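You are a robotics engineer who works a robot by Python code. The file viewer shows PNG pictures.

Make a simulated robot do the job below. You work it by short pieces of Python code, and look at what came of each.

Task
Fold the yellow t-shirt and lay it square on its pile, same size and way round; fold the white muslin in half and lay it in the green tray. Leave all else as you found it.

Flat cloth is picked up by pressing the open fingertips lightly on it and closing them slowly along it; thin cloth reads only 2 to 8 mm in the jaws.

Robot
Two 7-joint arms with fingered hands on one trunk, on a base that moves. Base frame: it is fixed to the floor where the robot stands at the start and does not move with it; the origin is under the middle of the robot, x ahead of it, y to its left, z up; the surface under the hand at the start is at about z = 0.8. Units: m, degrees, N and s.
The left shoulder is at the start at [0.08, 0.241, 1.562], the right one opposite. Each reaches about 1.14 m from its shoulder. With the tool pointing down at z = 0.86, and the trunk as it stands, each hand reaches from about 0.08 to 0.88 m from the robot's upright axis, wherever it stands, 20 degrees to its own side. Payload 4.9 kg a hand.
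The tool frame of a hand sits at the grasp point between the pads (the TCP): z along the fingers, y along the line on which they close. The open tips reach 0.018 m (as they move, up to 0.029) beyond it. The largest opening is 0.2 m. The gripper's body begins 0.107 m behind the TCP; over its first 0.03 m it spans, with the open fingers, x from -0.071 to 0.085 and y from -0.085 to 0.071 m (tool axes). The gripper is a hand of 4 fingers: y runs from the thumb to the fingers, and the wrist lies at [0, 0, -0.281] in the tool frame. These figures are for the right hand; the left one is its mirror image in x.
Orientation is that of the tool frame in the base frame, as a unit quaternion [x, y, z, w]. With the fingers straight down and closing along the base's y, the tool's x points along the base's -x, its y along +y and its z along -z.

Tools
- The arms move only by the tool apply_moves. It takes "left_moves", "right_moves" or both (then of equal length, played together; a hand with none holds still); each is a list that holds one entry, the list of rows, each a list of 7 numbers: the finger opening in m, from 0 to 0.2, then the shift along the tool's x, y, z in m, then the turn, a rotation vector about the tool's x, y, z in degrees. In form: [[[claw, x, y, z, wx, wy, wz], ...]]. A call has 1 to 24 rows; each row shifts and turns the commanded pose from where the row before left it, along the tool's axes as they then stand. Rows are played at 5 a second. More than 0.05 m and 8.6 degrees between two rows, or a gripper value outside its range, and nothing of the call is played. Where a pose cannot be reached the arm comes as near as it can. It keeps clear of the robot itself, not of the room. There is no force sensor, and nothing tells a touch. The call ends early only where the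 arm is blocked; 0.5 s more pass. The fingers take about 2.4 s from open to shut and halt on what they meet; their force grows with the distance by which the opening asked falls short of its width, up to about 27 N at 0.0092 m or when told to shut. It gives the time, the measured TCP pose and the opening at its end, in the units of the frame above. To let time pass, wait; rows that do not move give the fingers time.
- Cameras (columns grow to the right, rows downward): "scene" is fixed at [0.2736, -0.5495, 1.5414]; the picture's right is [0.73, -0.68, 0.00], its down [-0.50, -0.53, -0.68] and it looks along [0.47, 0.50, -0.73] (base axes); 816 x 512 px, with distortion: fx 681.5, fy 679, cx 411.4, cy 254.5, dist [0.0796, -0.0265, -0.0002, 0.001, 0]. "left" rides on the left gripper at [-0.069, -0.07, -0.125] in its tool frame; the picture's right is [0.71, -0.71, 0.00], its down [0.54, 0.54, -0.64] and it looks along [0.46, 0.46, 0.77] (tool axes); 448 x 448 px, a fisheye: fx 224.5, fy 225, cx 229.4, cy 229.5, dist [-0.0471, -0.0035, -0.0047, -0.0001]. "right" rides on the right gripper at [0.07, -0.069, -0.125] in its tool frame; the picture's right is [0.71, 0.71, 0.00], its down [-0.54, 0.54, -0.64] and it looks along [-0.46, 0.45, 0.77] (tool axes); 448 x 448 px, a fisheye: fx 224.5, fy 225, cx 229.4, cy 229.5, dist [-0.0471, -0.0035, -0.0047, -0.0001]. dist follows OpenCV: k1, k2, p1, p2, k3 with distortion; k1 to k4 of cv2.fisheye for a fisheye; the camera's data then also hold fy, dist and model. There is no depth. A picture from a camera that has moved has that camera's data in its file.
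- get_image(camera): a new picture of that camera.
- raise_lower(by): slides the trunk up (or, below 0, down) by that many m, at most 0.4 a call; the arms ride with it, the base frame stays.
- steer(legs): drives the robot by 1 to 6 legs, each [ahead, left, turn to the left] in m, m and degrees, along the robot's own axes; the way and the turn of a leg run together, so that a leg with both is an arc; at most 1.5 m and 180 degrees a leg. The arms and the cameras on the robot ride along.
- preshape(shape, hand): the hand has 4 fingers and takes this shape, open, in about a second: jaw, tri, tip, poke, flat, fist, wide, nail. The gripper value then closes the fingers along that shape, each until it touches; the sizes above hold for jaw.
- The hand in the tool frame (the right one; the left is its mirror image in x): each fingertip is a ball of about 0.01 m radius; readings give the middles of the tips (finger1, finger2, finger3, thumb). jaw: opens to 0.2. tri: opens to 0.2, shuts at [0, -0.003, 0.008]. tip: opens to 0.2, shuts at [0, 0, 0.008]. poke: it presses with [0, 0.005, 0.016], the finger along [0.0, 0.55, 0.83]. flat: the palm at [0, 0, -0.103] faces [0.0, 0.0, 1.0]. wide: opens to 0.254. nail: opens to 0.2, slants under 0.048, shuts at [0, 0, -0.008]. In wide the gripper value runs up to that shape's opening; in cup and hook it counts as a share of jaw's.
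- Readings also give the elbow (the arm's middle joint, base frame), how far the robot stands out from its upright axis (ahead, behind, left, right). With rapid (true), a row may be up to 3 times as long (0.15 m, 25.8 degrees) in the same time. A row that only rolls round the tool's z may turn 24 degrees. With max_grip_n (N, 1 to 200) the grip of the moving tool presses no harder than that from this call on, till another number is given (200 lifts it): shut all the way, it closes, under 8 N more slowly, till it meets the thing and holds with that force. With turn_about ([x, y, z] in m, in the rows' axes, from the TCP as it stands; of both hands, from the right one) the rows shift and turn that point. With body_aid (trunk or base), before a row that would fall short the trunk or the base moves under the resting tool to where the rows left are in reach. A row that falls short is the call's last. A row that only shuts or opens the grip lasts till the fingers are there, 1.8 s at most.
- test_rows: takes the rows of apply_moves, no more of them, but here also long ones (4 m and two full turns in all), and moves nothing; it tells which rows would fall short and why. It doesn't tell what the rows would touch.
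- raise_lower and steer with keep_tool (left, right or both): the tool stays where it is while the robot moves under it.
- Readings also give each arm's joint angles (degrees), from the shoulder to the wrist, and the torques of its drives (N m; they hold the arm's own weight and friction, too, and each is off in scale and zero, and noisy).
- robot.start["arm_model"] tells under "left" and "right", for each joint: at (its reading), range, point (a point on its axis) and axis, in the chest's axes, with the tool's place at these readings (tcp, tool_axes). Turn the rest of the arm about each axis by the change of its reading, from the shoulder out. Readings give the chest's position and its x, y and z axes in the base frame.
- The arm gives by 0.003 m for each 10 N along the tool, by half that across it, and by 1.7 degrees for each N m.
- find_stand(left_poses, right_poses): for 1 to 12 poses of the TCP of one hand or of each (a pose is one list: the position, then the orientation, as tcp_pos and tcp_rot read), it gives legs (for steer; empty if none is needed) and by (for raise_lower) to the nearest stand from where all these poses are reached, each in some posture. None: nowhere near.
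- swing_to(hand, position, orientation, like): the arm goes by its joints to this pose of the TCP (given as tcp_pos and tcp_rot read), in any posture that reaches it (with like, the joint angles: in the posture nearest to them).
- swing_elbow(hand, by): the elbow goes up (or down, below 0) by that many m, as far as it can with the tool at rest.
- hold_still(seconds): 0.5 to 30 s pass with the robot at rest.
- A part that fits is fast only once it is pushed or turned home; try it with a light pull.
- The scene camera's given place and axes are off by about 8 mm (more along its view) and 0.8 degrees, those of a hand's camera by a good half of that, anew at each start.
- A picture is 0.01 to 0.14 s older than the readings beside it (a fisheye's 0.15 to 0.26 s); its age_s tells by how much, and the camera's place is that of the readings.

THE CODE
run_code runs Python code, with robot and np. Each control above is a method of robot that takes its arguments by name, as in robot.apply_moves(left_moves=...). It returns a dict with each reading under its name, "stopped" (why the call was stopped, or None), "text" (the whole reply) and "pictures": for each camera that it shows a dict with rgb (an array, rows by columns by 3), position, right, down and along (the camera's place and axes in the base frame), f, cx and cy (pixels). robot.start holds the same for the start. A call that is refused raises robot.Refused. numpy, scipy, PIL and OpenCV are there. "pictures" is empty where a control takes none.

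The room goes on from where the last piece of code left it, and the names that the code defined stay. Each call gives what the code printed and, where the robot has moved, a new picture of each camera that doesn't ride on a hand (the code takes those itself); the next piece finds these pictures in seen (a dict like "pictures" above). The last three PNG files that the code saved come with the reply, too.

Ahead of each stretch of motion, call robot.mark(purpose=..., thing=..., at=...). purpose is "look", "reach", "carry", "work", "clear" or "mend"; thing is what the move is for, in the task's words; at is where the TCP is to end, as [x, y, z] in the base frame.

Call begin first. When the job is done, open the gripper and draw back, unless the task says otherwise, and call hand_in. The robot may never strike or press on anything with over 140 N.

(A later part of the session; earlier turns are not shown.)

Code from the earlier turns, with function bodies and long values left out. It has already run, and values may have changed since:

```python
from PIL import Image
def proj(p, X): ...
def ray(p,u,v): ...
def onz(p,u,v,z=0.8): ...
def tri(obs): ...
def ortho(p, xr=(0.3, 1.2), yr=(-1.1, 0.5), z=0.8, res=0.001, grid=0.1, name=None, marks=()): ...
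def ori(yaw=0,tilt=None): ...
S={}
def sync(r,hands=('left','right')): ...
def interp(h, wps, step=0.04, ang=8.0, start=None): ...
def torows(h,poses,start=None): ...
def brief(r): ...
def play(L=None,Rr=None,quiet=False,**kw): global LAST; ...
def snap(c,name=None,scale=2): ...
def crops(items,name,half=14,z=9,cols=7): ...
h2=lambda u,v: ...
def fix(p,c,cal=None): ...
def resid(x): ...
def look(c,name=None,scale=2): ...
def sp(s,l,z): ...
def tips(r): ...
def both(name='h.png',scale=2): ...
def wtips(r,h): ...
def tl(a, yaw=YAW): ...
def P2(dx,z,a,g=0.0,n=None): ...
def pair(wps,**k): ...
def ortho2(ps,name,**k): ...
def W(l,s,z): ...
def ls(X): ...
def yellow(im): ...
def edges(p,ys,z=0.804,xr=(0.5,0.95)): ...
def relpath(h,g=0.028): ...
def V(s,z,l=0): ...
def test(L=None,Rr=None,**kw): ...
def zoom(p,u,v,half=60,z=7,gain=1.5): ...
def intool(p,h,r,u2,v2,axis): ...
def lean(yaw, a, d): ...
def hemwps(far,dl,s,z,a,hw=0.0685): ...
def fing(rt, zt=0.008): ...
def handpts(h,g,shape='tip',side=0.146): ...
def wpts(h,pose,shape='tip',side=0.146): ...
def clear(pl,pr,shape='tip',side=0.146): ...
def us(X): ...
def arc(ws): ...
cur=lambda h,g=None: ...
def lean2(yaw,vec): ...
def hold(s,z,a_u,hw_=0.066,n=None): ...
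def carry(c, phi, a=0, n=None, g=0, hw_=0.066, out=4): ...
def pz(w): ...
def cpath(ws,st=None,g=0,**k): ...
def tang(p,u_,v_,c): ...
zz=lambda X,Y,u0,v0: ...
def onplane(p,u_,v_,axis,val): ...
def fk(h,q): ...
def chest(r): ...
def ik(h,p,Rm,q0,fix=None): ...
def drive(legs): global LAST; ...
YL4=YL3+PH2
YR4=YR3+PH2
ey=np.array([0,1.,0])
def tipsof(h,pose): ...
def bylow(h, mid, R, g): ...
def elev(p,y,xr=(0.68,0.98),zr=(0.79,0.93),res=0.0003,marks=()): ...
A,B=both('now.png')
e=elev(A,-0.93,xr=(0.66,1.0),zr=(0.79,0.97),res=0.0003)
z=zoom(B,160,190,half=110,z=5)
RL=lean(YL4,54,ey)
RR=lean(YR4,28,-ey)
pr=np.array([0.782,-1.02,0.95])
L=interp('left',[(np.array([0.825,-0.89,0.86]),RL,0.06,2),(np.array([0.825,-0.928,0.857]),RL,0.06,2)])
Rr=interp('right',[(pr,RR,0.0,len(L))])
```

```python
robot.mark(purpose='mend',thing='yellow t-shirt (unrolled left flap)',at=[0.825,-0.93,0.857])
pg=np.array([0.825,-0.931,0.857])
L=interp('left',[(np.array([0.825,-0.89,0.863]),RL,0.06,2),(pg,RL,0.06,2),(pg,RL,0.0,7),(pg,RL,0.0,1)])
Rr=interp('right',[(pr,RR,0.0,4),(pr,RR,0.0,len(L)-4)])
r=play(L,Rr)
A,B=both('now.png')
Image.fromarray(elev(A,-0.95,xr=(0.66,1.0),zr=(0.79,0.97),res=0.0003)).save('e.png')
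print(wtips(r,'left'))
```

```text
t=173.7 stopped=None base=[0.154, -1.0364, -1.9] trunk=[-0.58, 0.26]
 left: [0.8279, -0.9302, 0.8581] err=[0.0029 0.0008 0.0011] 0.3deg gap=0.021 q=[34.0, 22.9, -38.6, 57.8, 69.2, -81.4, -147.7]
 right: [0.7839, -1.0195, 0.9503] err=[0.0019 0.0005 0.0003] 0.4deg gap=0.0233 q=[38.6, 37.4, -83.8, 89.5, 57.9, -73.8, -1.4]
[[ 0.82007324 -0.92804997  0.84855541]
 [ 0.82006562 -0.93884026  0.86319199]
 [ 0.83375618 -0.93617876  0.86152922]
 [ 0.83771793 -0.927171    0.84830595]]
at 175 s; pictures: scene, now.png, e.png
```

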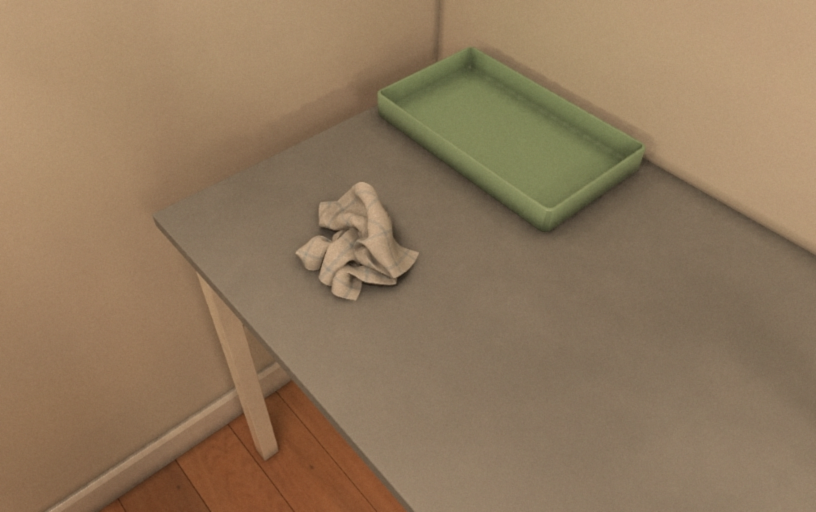

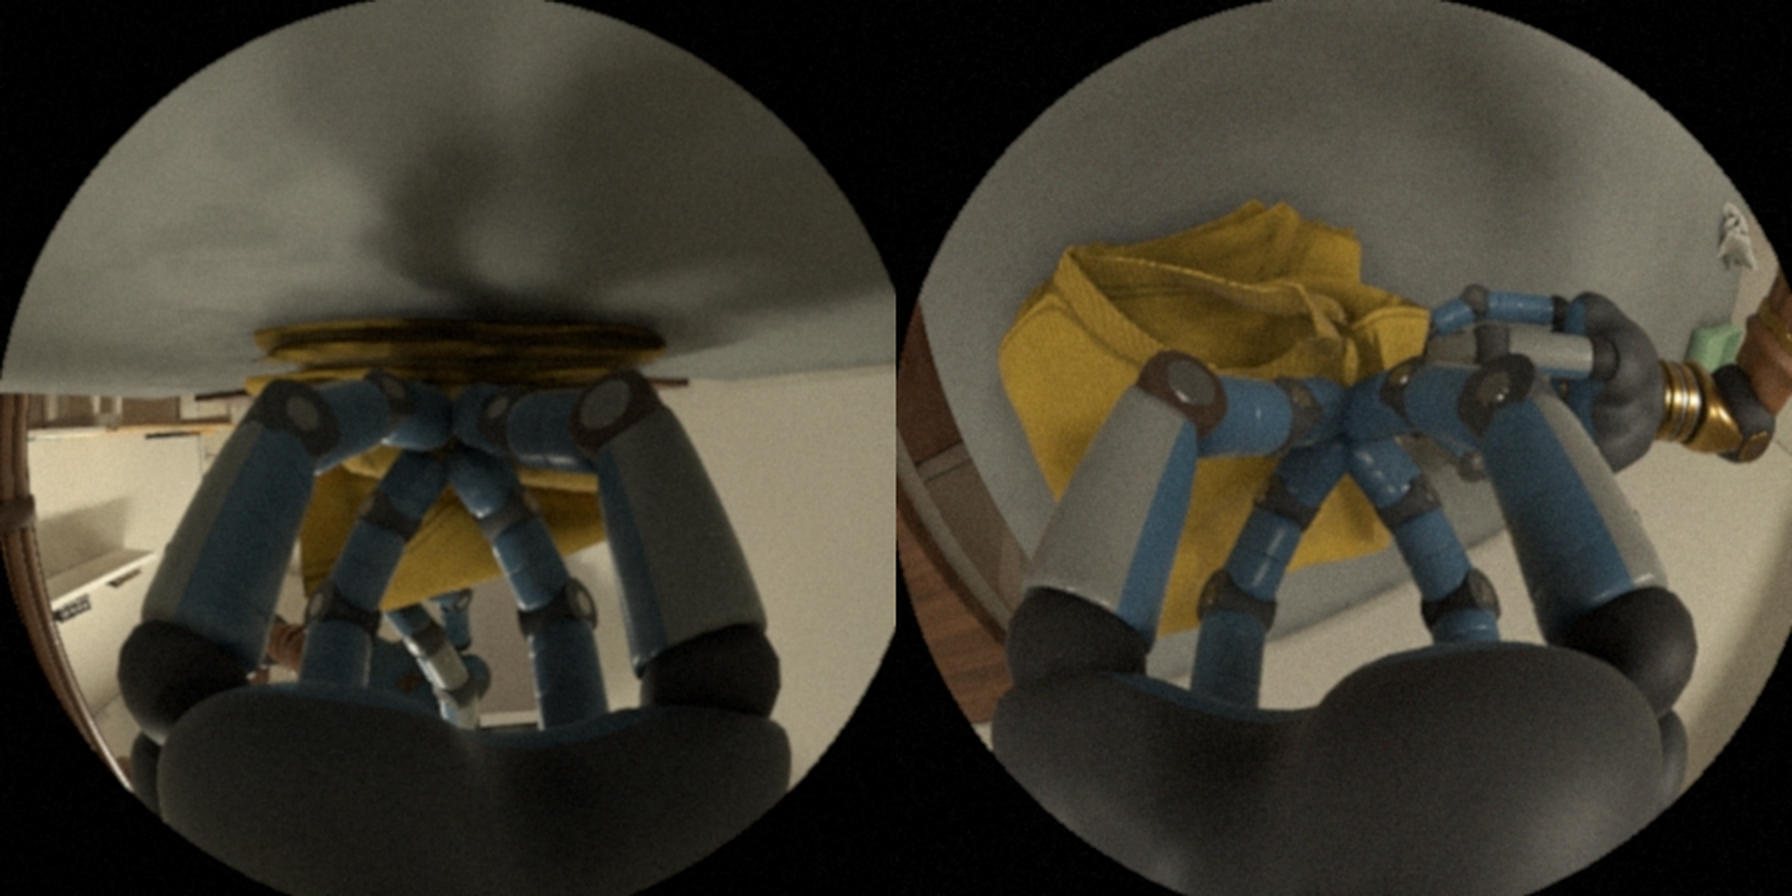

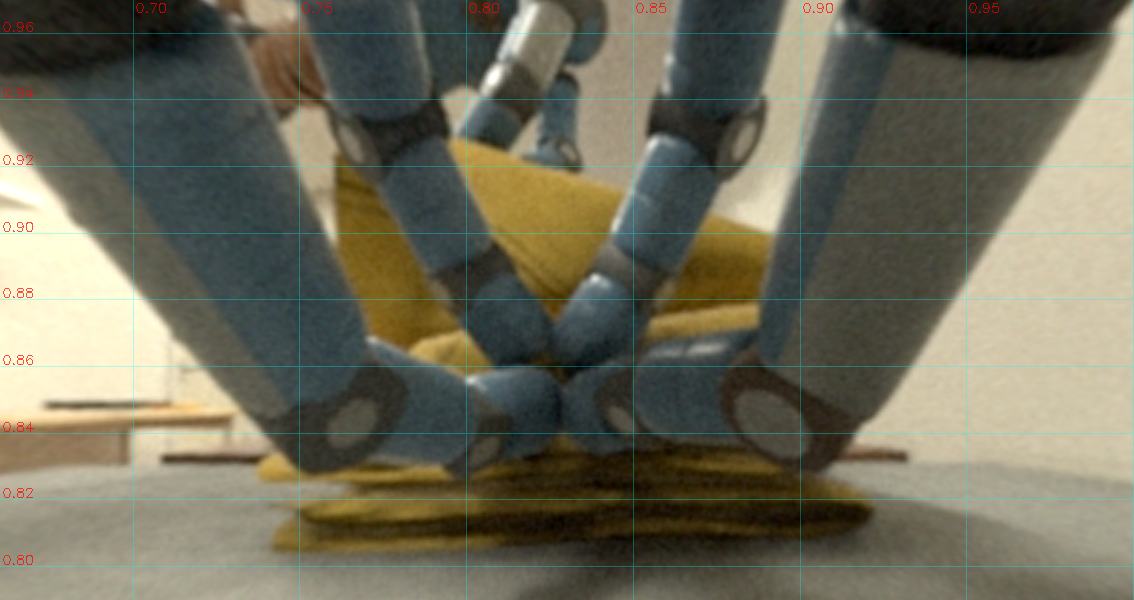

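```python
robot.mark(purpose='mend',thing='yellow t-shirt (tuck the left flap in)',at=[0.825,-0.982,0.89])
L=interp('left',[(np.array([0.825,-0.936,0.88]),RL,0.0,2),(np.array([0.825,-0.955,0.893]),RL,0.0,2),(np.array([0.825,-0.982,0.89]),RL,0.0,3)])
print(clear(L,[(pr,RR,0.0)],shape='jaw'))
r=play(L,None)
A,B=both('now.png')
Image.fromarray(elev(A,-0.97,xr=(0.66,1.0),zr=(0.79,0.97),res=0.0003)).save('e.png')
print(wtips(r,'left'))
```

```text
[0.067 0.062 0.051 0.04  0.032 0.024 0.015]
t=176.9 stopped=None base=[0.154, -1.0364, -1.9] trunk=[-0.58, 0.26]
 left: [0.8275, -0.9809, 0.8914] err=[0.0025 0.0011 0.0014] 0.2deg gap=0.021 q=[33.1, 20.9, -41.3, 65.9, 68.3, -80.4, -139.9]
 right: [0.7839, -1.0197, 0.9503] err=[0.0019 0.0003 0.0003] 0.4deg gap=0.0233 q=[38.5, 37.4, -83.8, 89.4, 57.9, -73.7, -1.4]
[[ 0.81965684 -0.97876384  0.88186576]
 [ 0.81969198 -0.98956101  0.89649723]
 [ 0.83337428 -0.98686661  0.89481941]
 [ 0.83729912 -0.97784337  0.8815957 ]]
at 177 s; pictures: scene, now.png, e.png
```

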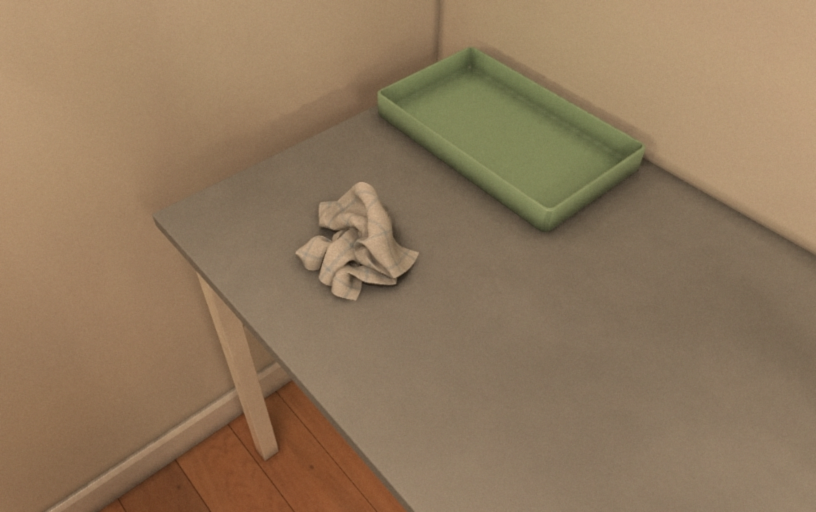

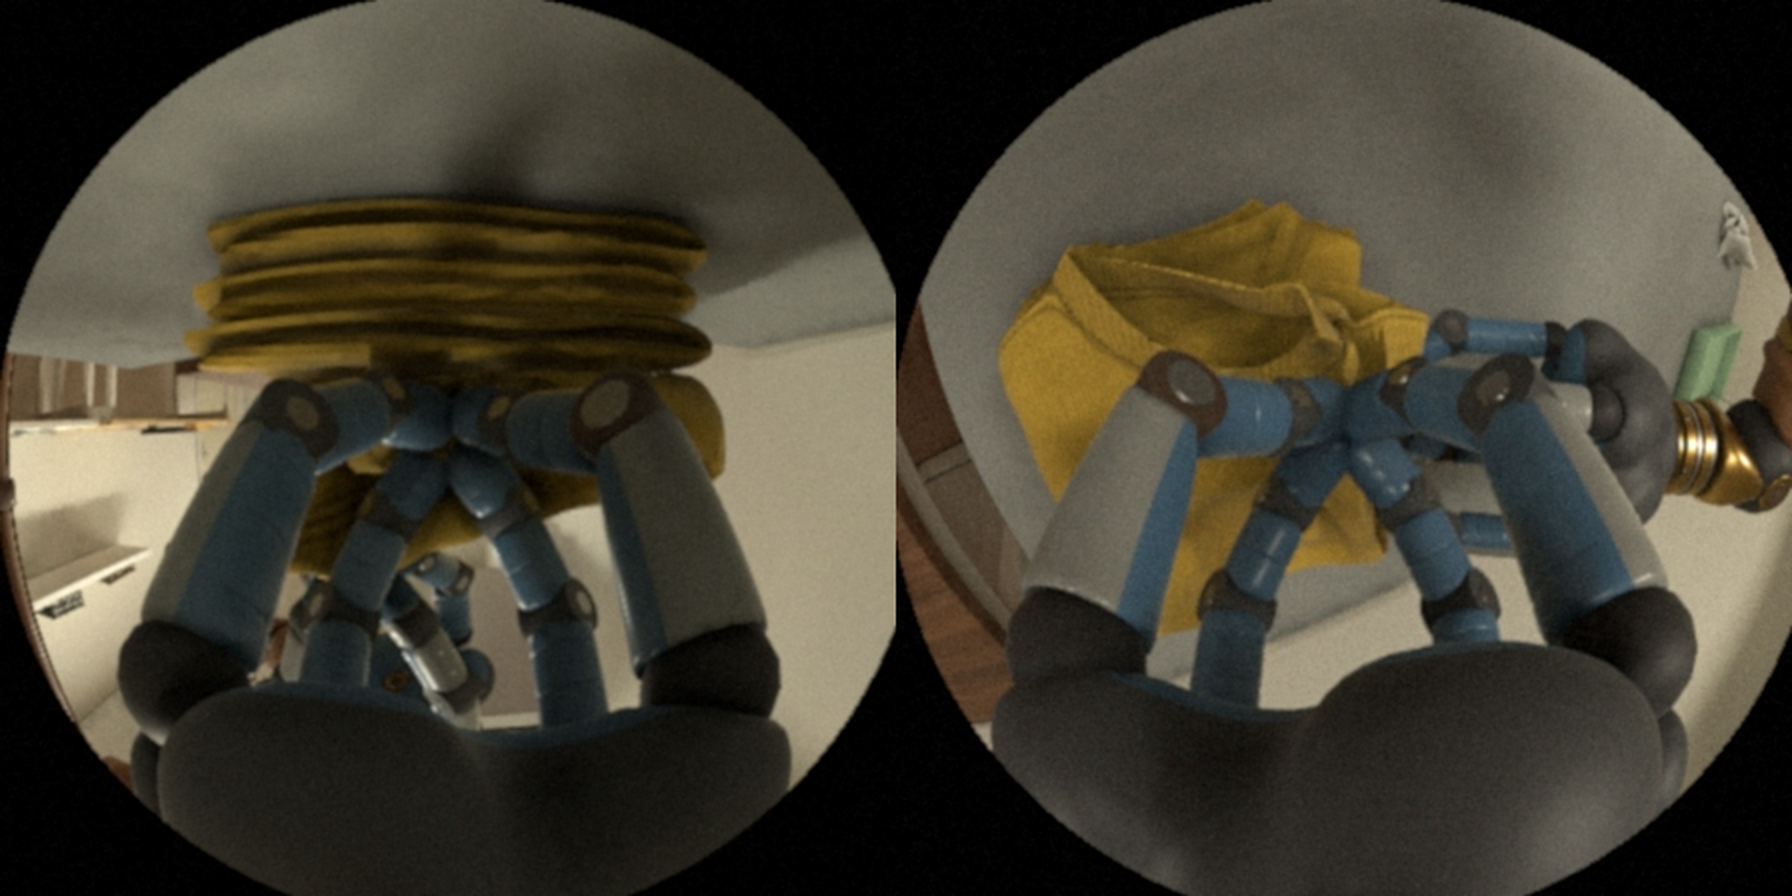

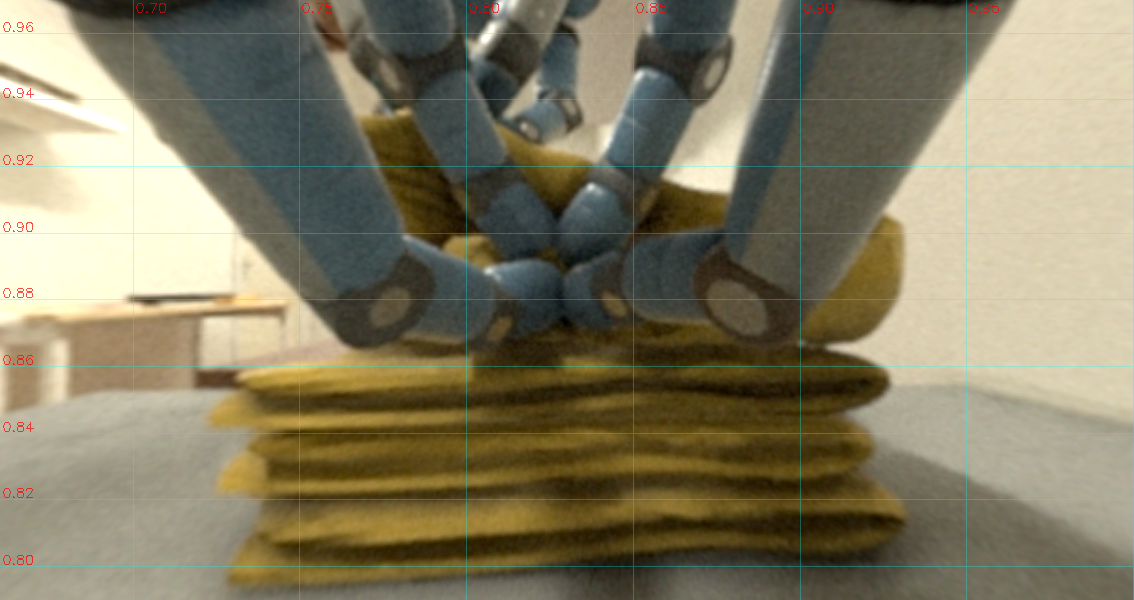

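```python
robot.mark(purpose='clear',thing='yellow t-shirt',at=[0.825,-0.87,0.905])
p0=np.array([0.825,-0.985,0.892])
L=interp('left',[(p0,RL,0.034,4),(p0,RL,0.034,1),(np.array([0.825,-0.955,0.894]),RL,0.034,3),(np.array([0.825,-0.87,0.905]),RL,0.034,3)])
r=play(L,None)
A,B=both('now.png')
Image.fromarray(elev(A,-0.97,xr=(0.66,1.0),zr=(0.79,0.97),res=0.0003)).save('e.png')
```

```text
t=180.3 stopped=None base=[0.154, -1.0364, -1.9] trunk=[-0.58, 0.26]
 left: [0.8282, -0.8692, 0.9066] err=[0.0032 0.0008 0.0016] 0.3deg gap=0.0347 q=[40.8, 23.0, -38.0, 64.6, 67.7, -89.8, -145.5]
 right: [0.7839, -1.0194, 0.9502] err=[0.0019 0.0006 0.0002] 0.4deg gap=0.0233 q=[38.5, 37.3, -83.8, 89.4, 57.9, -73.7, -1.4]
at 180 s; pictures: scene, now.png, e.png
```

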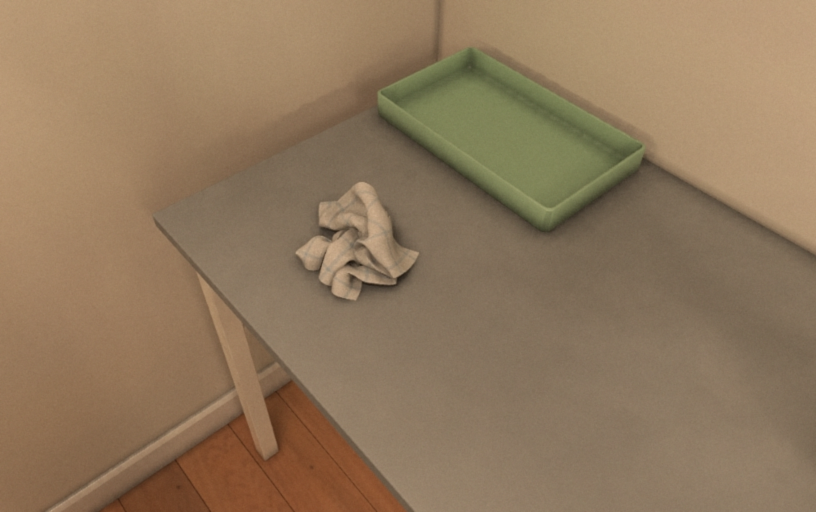

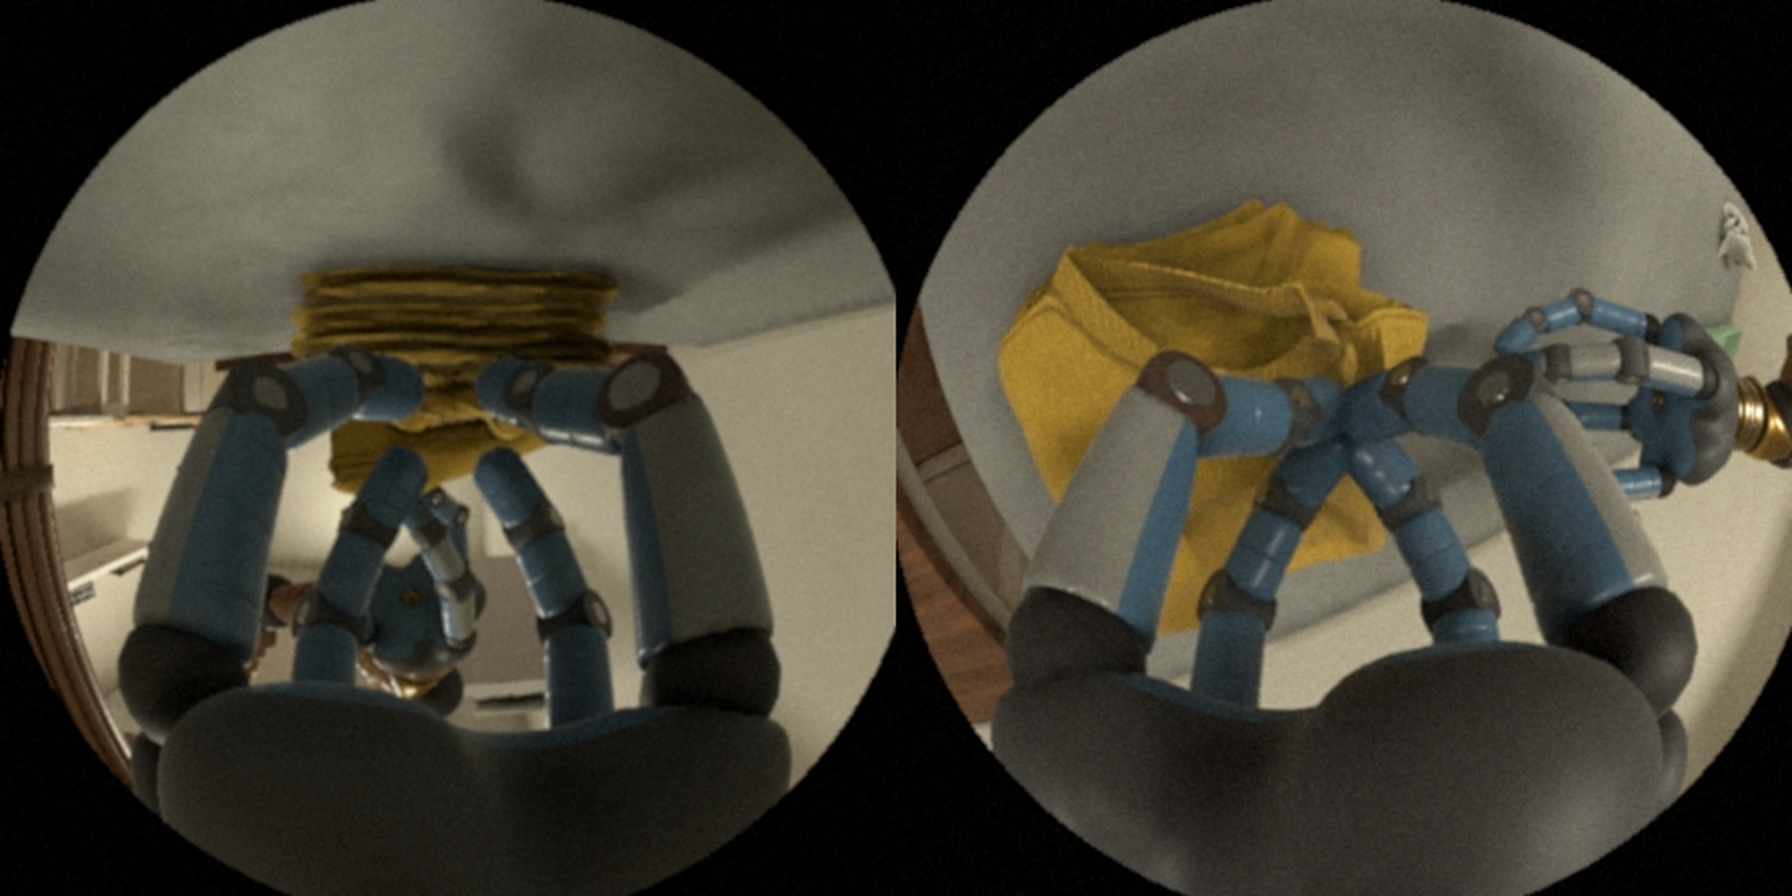

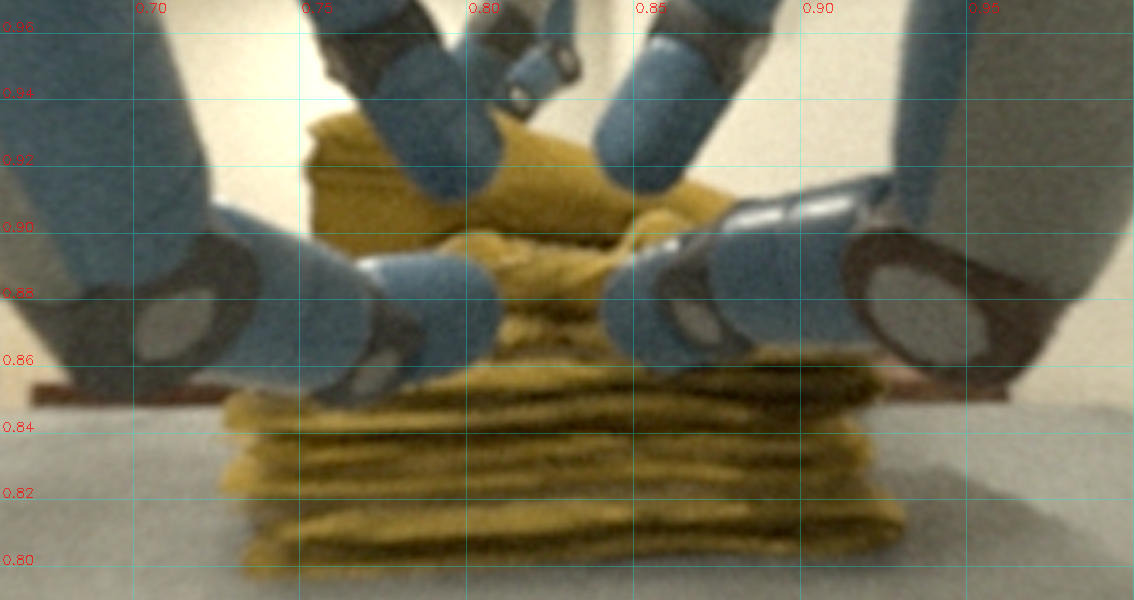

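```python
z1=zoom(A,205,225,half=70,z=7); z2=zoom(B,215,175,half=70,z=7)
z1=np.asarray(z1); z2=np.asarray(z2)
Image.fromarray(np.hstack([z1,z2])).save('z.png')
print(z1.shape)
for (ua,va),(ub,vb) in [((333,478),(1425,312)),((332,430),(1420,350))]:
    print(tri([(A,*h2(ua,va)),(B,*h2(ub-896,vb))]))
Image.fromarray(np.asarray(ortho(B,xr=(0.66,0.98),yr=(-1.2,-0.88),z=0.92,res=0.0004,grid=0.02))).save('o.png')
```

```text
(980, 980, 3)
(array([ 0.75389532, -0.97033213,  0.92728018]), array([0.0004, 0.0004]))
(array([ 0.77204861, -0.95307214,  0.90278754]), array([0.0128, 0.0128]))
at 180 s; pictures: z.png, o.png
```

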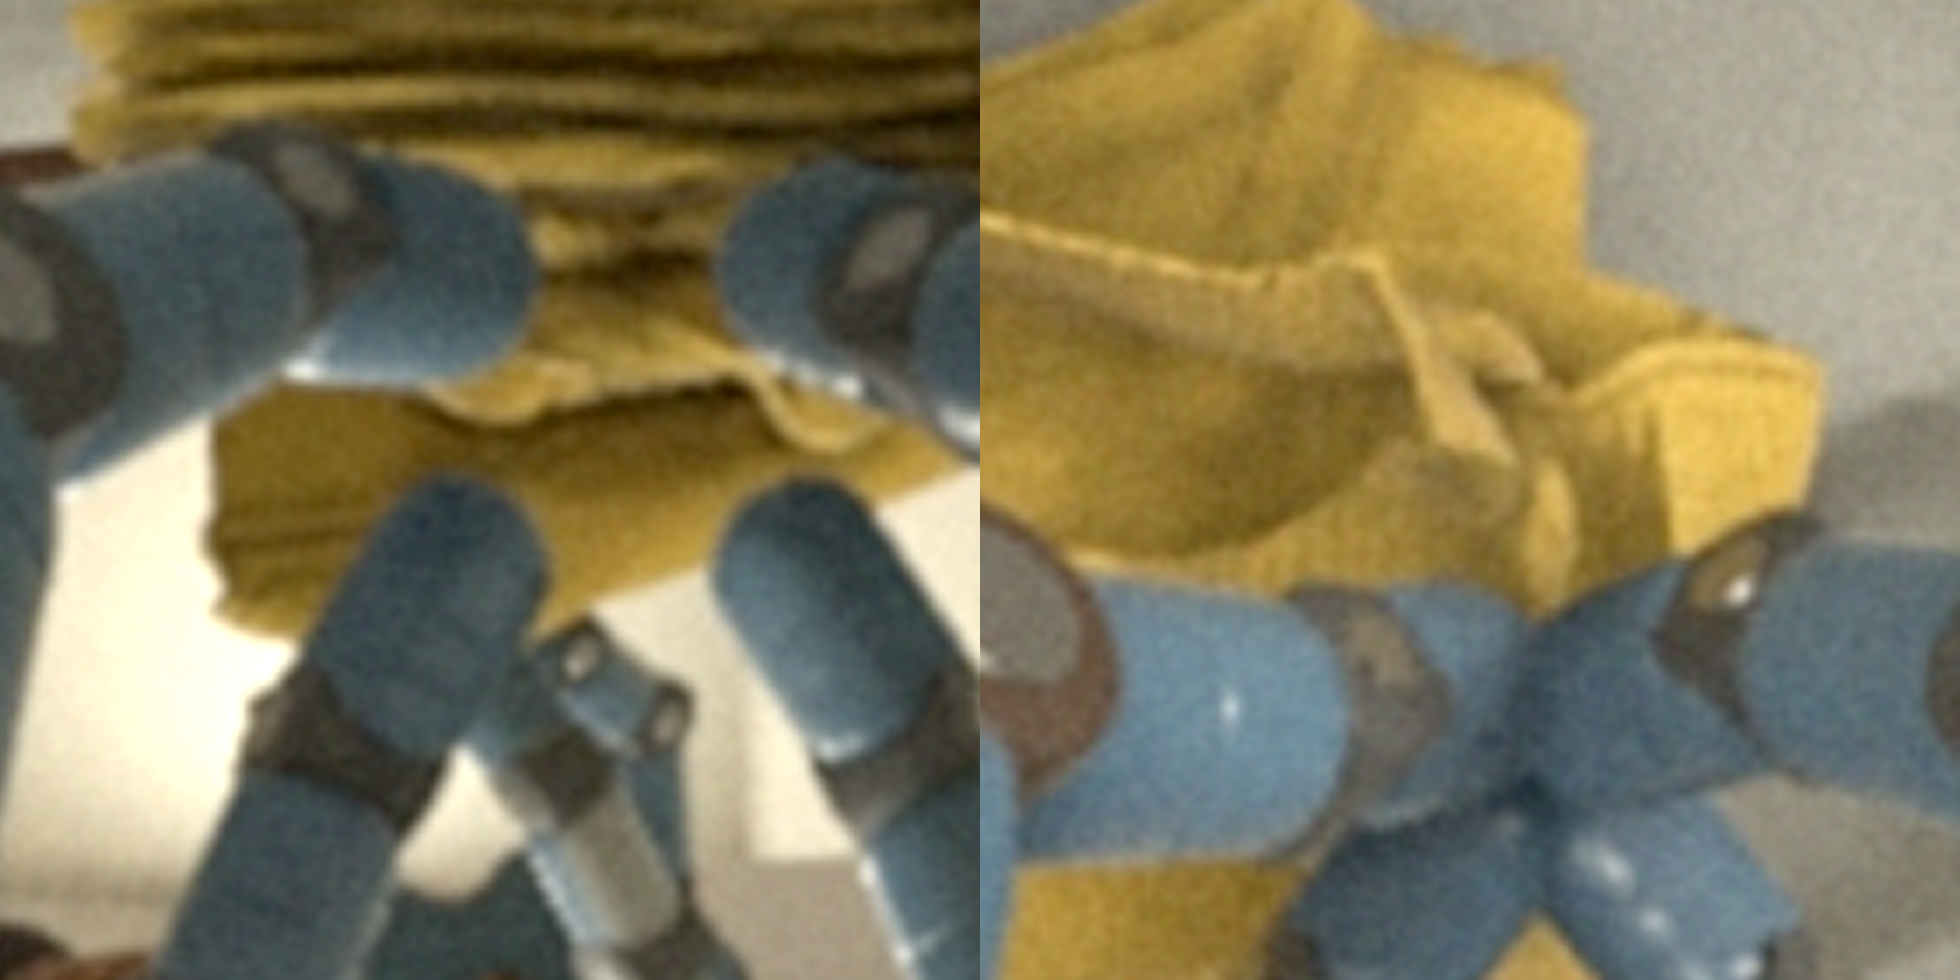

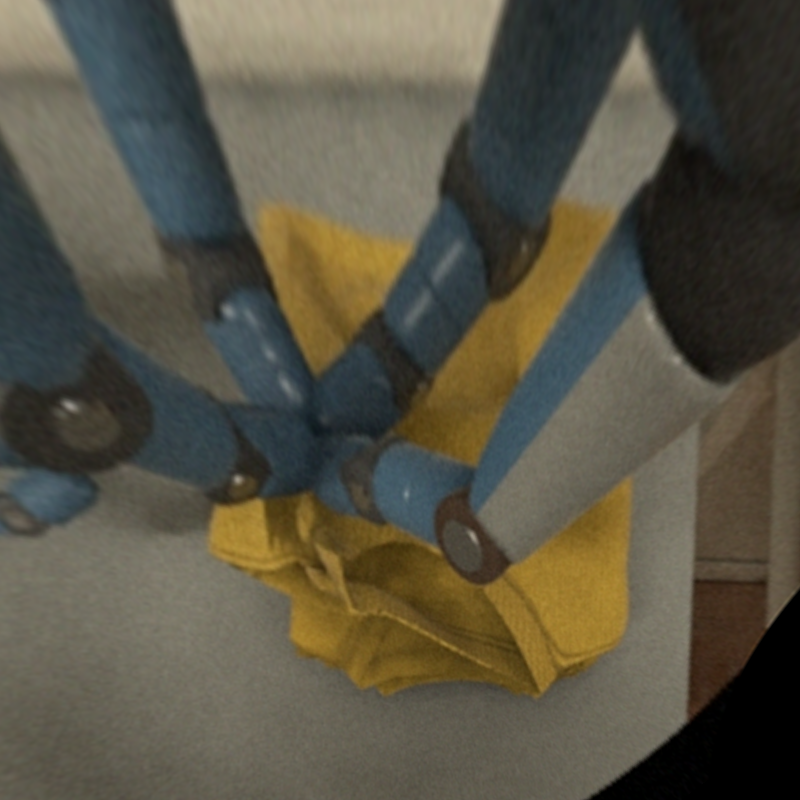

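```python
robot.mark(purpose='mend',thing='yellow t-shirt (lay the top back)',at=[0.772,-1.012,0.925])
RR2=lean(YR4,20,ey)
Rr=interp('right',[(np.array([0.772,-1.012,0.928]),RR2,0.0,8)])
L=interp('left',[(np.array([0.79,-0.83,0.98]),RL,0.034,8)])
print(clear(L,Rr,shape='jaw'))
if test(L,Rr):
    r=play(L,Rr)
    A,B=both('now.png')
    Image.fromarray(np.hstack([np.asarray(zoom(A,215,150,half=70,z=7)),np.asarray(zoom(B,215,175,half=70,z=7))])).save('z.png')
```

```text
[0.108 0.107 0.1   0.094 0.091 0.088 0.081 0.065]
every row is in reach
t=182.5 stopped=None base=[0.154, -1.0364, -1.9] trunk=[-0.58, 0.26]
 left: [0.7933, -0.8291, 0.9819] err=[0.0033 0.0009 0.0019] 0.3deg gap=0.0347 q=[50.1, 18.8, -38.7, 81.1, 65.9, -101.2, -138.2]
 right: [0.7731, -1.0117, 0.9283] err=[0.0011 0.0003 0.0003] 0.5deg gap=0.0233 q=[4.9, 51.3, -87.0, 71.8, 44.7, -99.4, 23.8]
at 184 s; pictures: scene, now.png, z.png
```

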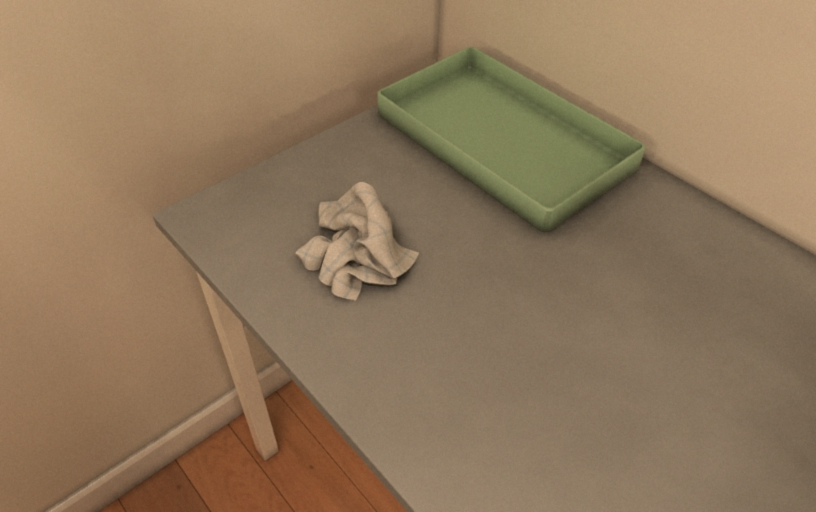

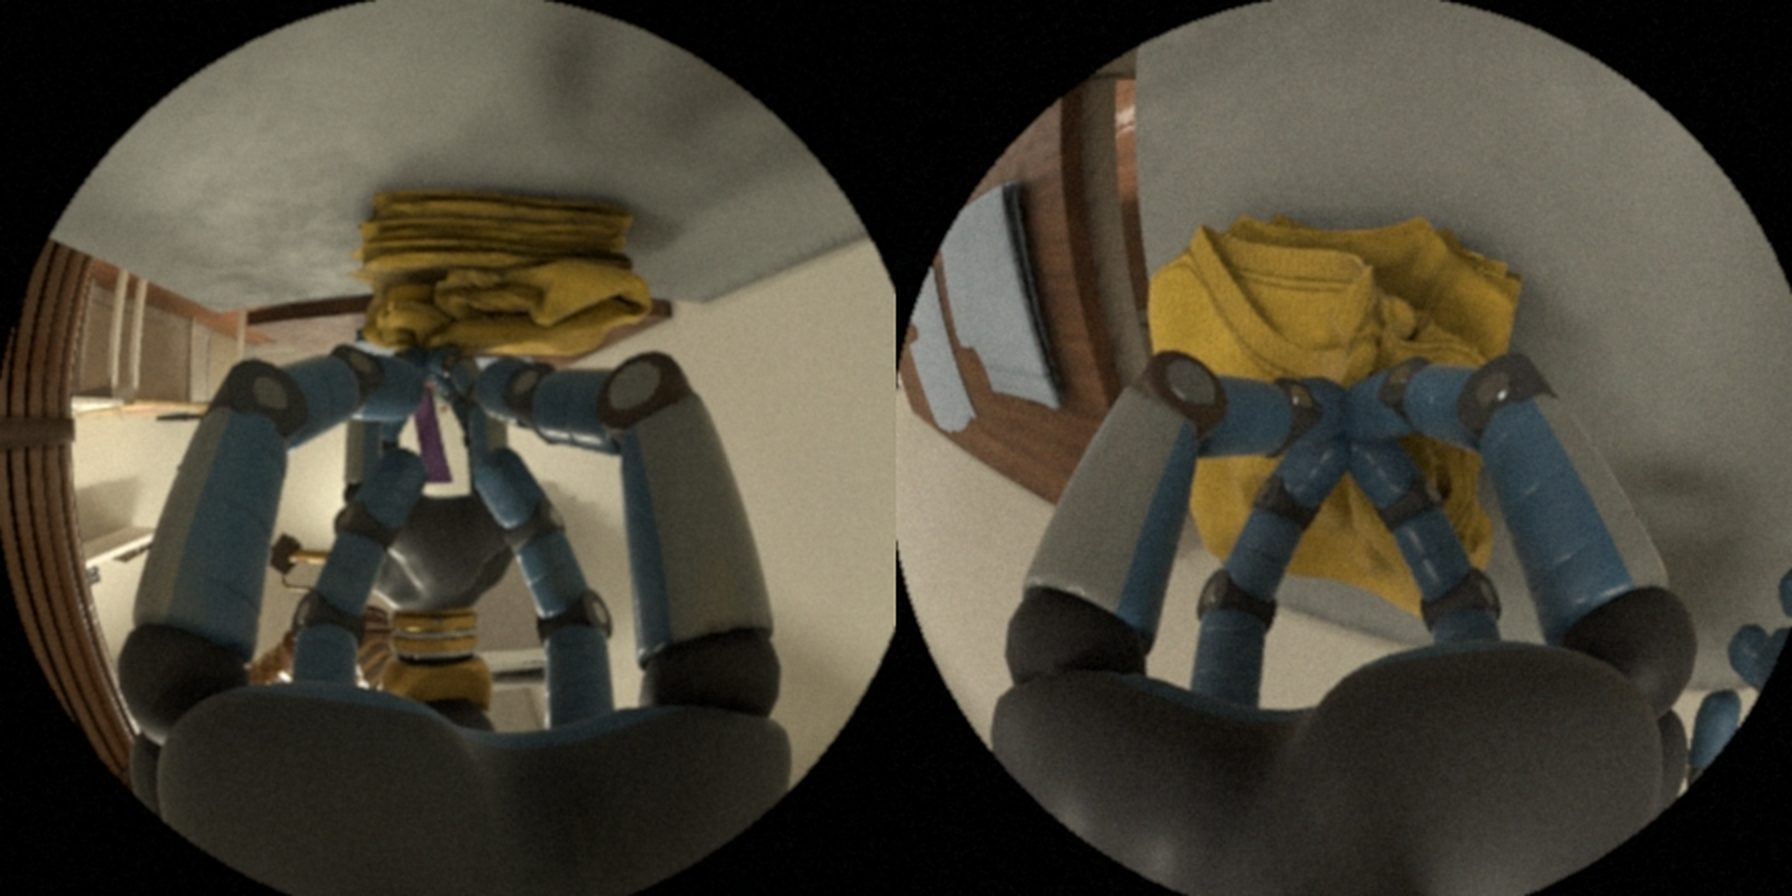

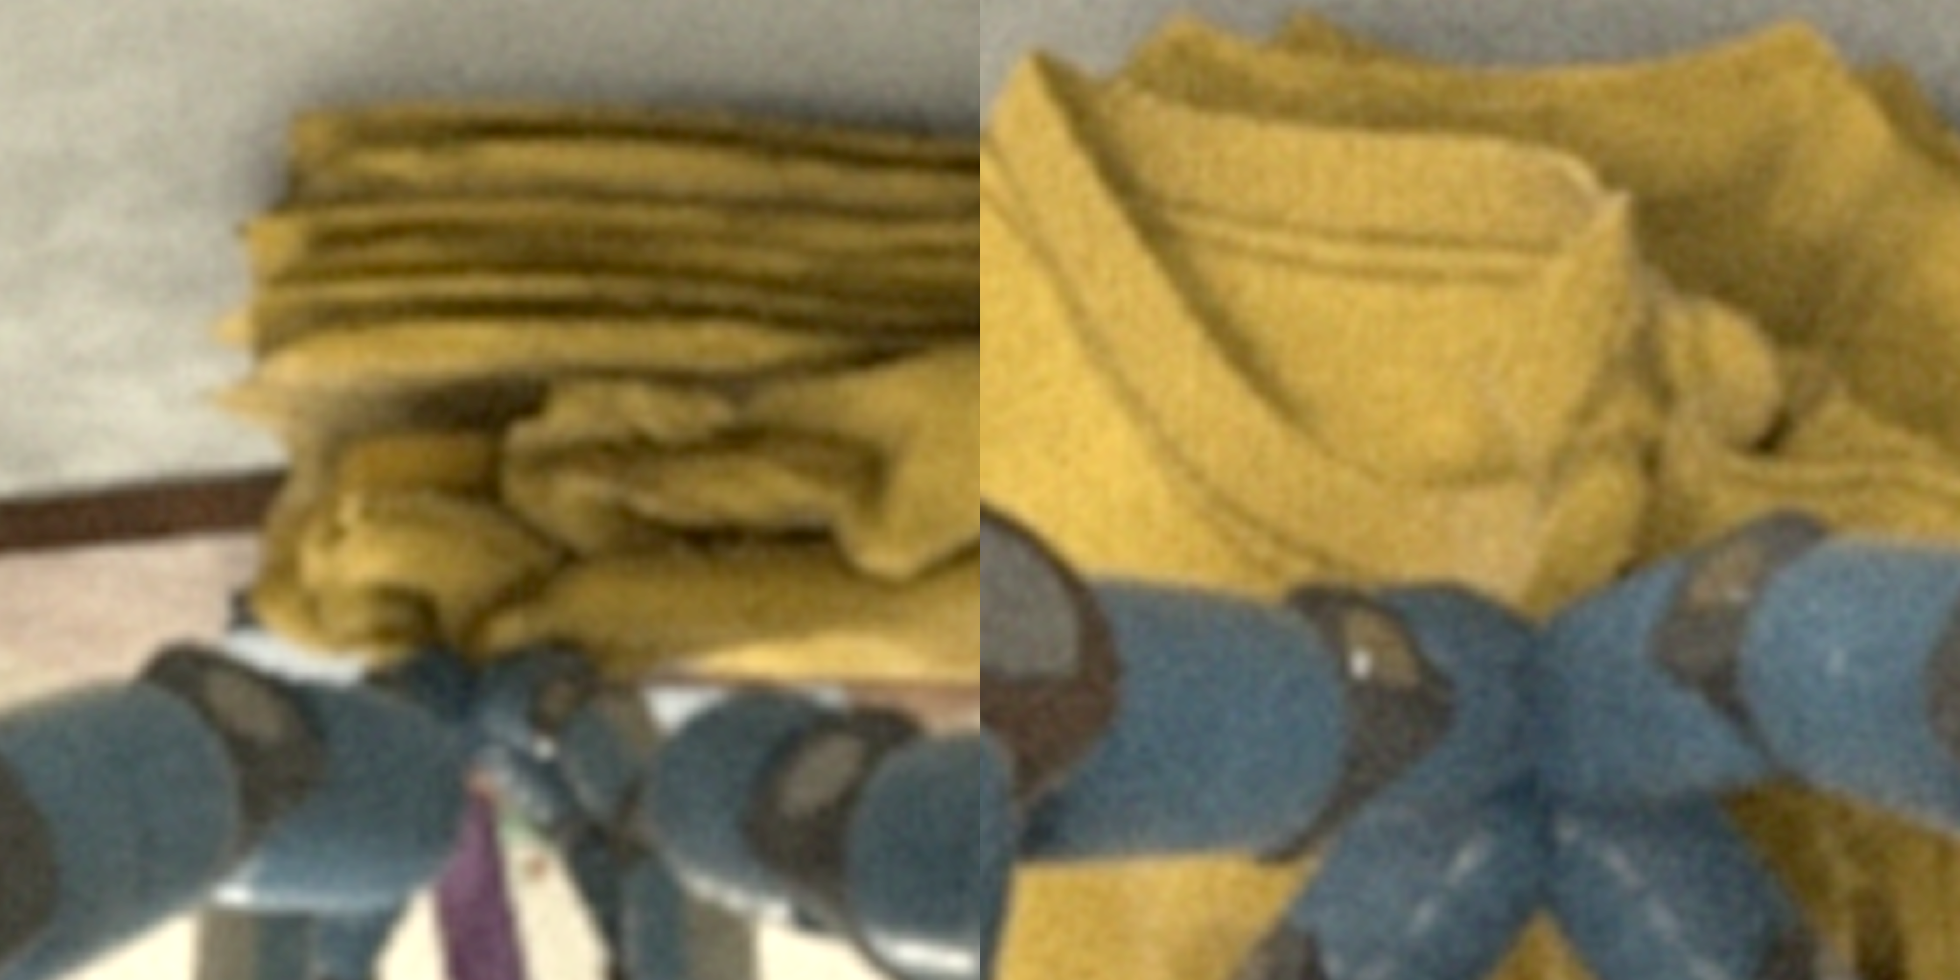

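```python
robot.mark(purpose='mend',thing='yellow t-shirt (lay the top back)',at=[0.762,-0.984,0.903])
RR3=lean(YR4,15,ey)
Rr=interp('right',[(np.array([0.767,-1.0,0.913]),RR2,0.0,2),(np.array([0.762,-0.985,0.905]),RR3,0.0,3)])
print(clear([(S['left']['p'],RL,0.034)],Rr,shape='jaw'))
if test(None,Rr):
    r=play(None,Rr)
    A,B=both('now.png')
    Image.fromarray(elev(A,-0.97,xr=(0.66,1.0),zr=(0.79,0.97),res=0.0003)).save('e.png')
    ortho(B,xr=(0.66,0.98),yr=(-1.2,-0.88),z=0.895,res=0.0004,grid=0.02,name='o.png')
```

```text
[0.057 0.048 0.047 0.045 0.044]
every row is in reach
t=185.2 stopped=None base=[0.154, -1.0364, -1.9] trunk=[-0.58, 0.26]
 left: [0.7931, -0.8283, 0.9819] err=[0.0031 0.0017 0.0019] 0.3deg gap=0.0347 q=[50.1, 18.8, -38.7, 81.1, 65.9, -101.3, -138.2]
 right: [0.7631, -0.9845, 0.9053] err=[0.0011 0.0005 0.0003] 0.3deg gap=0.0233 q=[4.3, 49.7, -86.8, 71.3, 44.8, -94.2, 24.4]
at 187 s; pictures: scene, now.png, e.png, o.png
```

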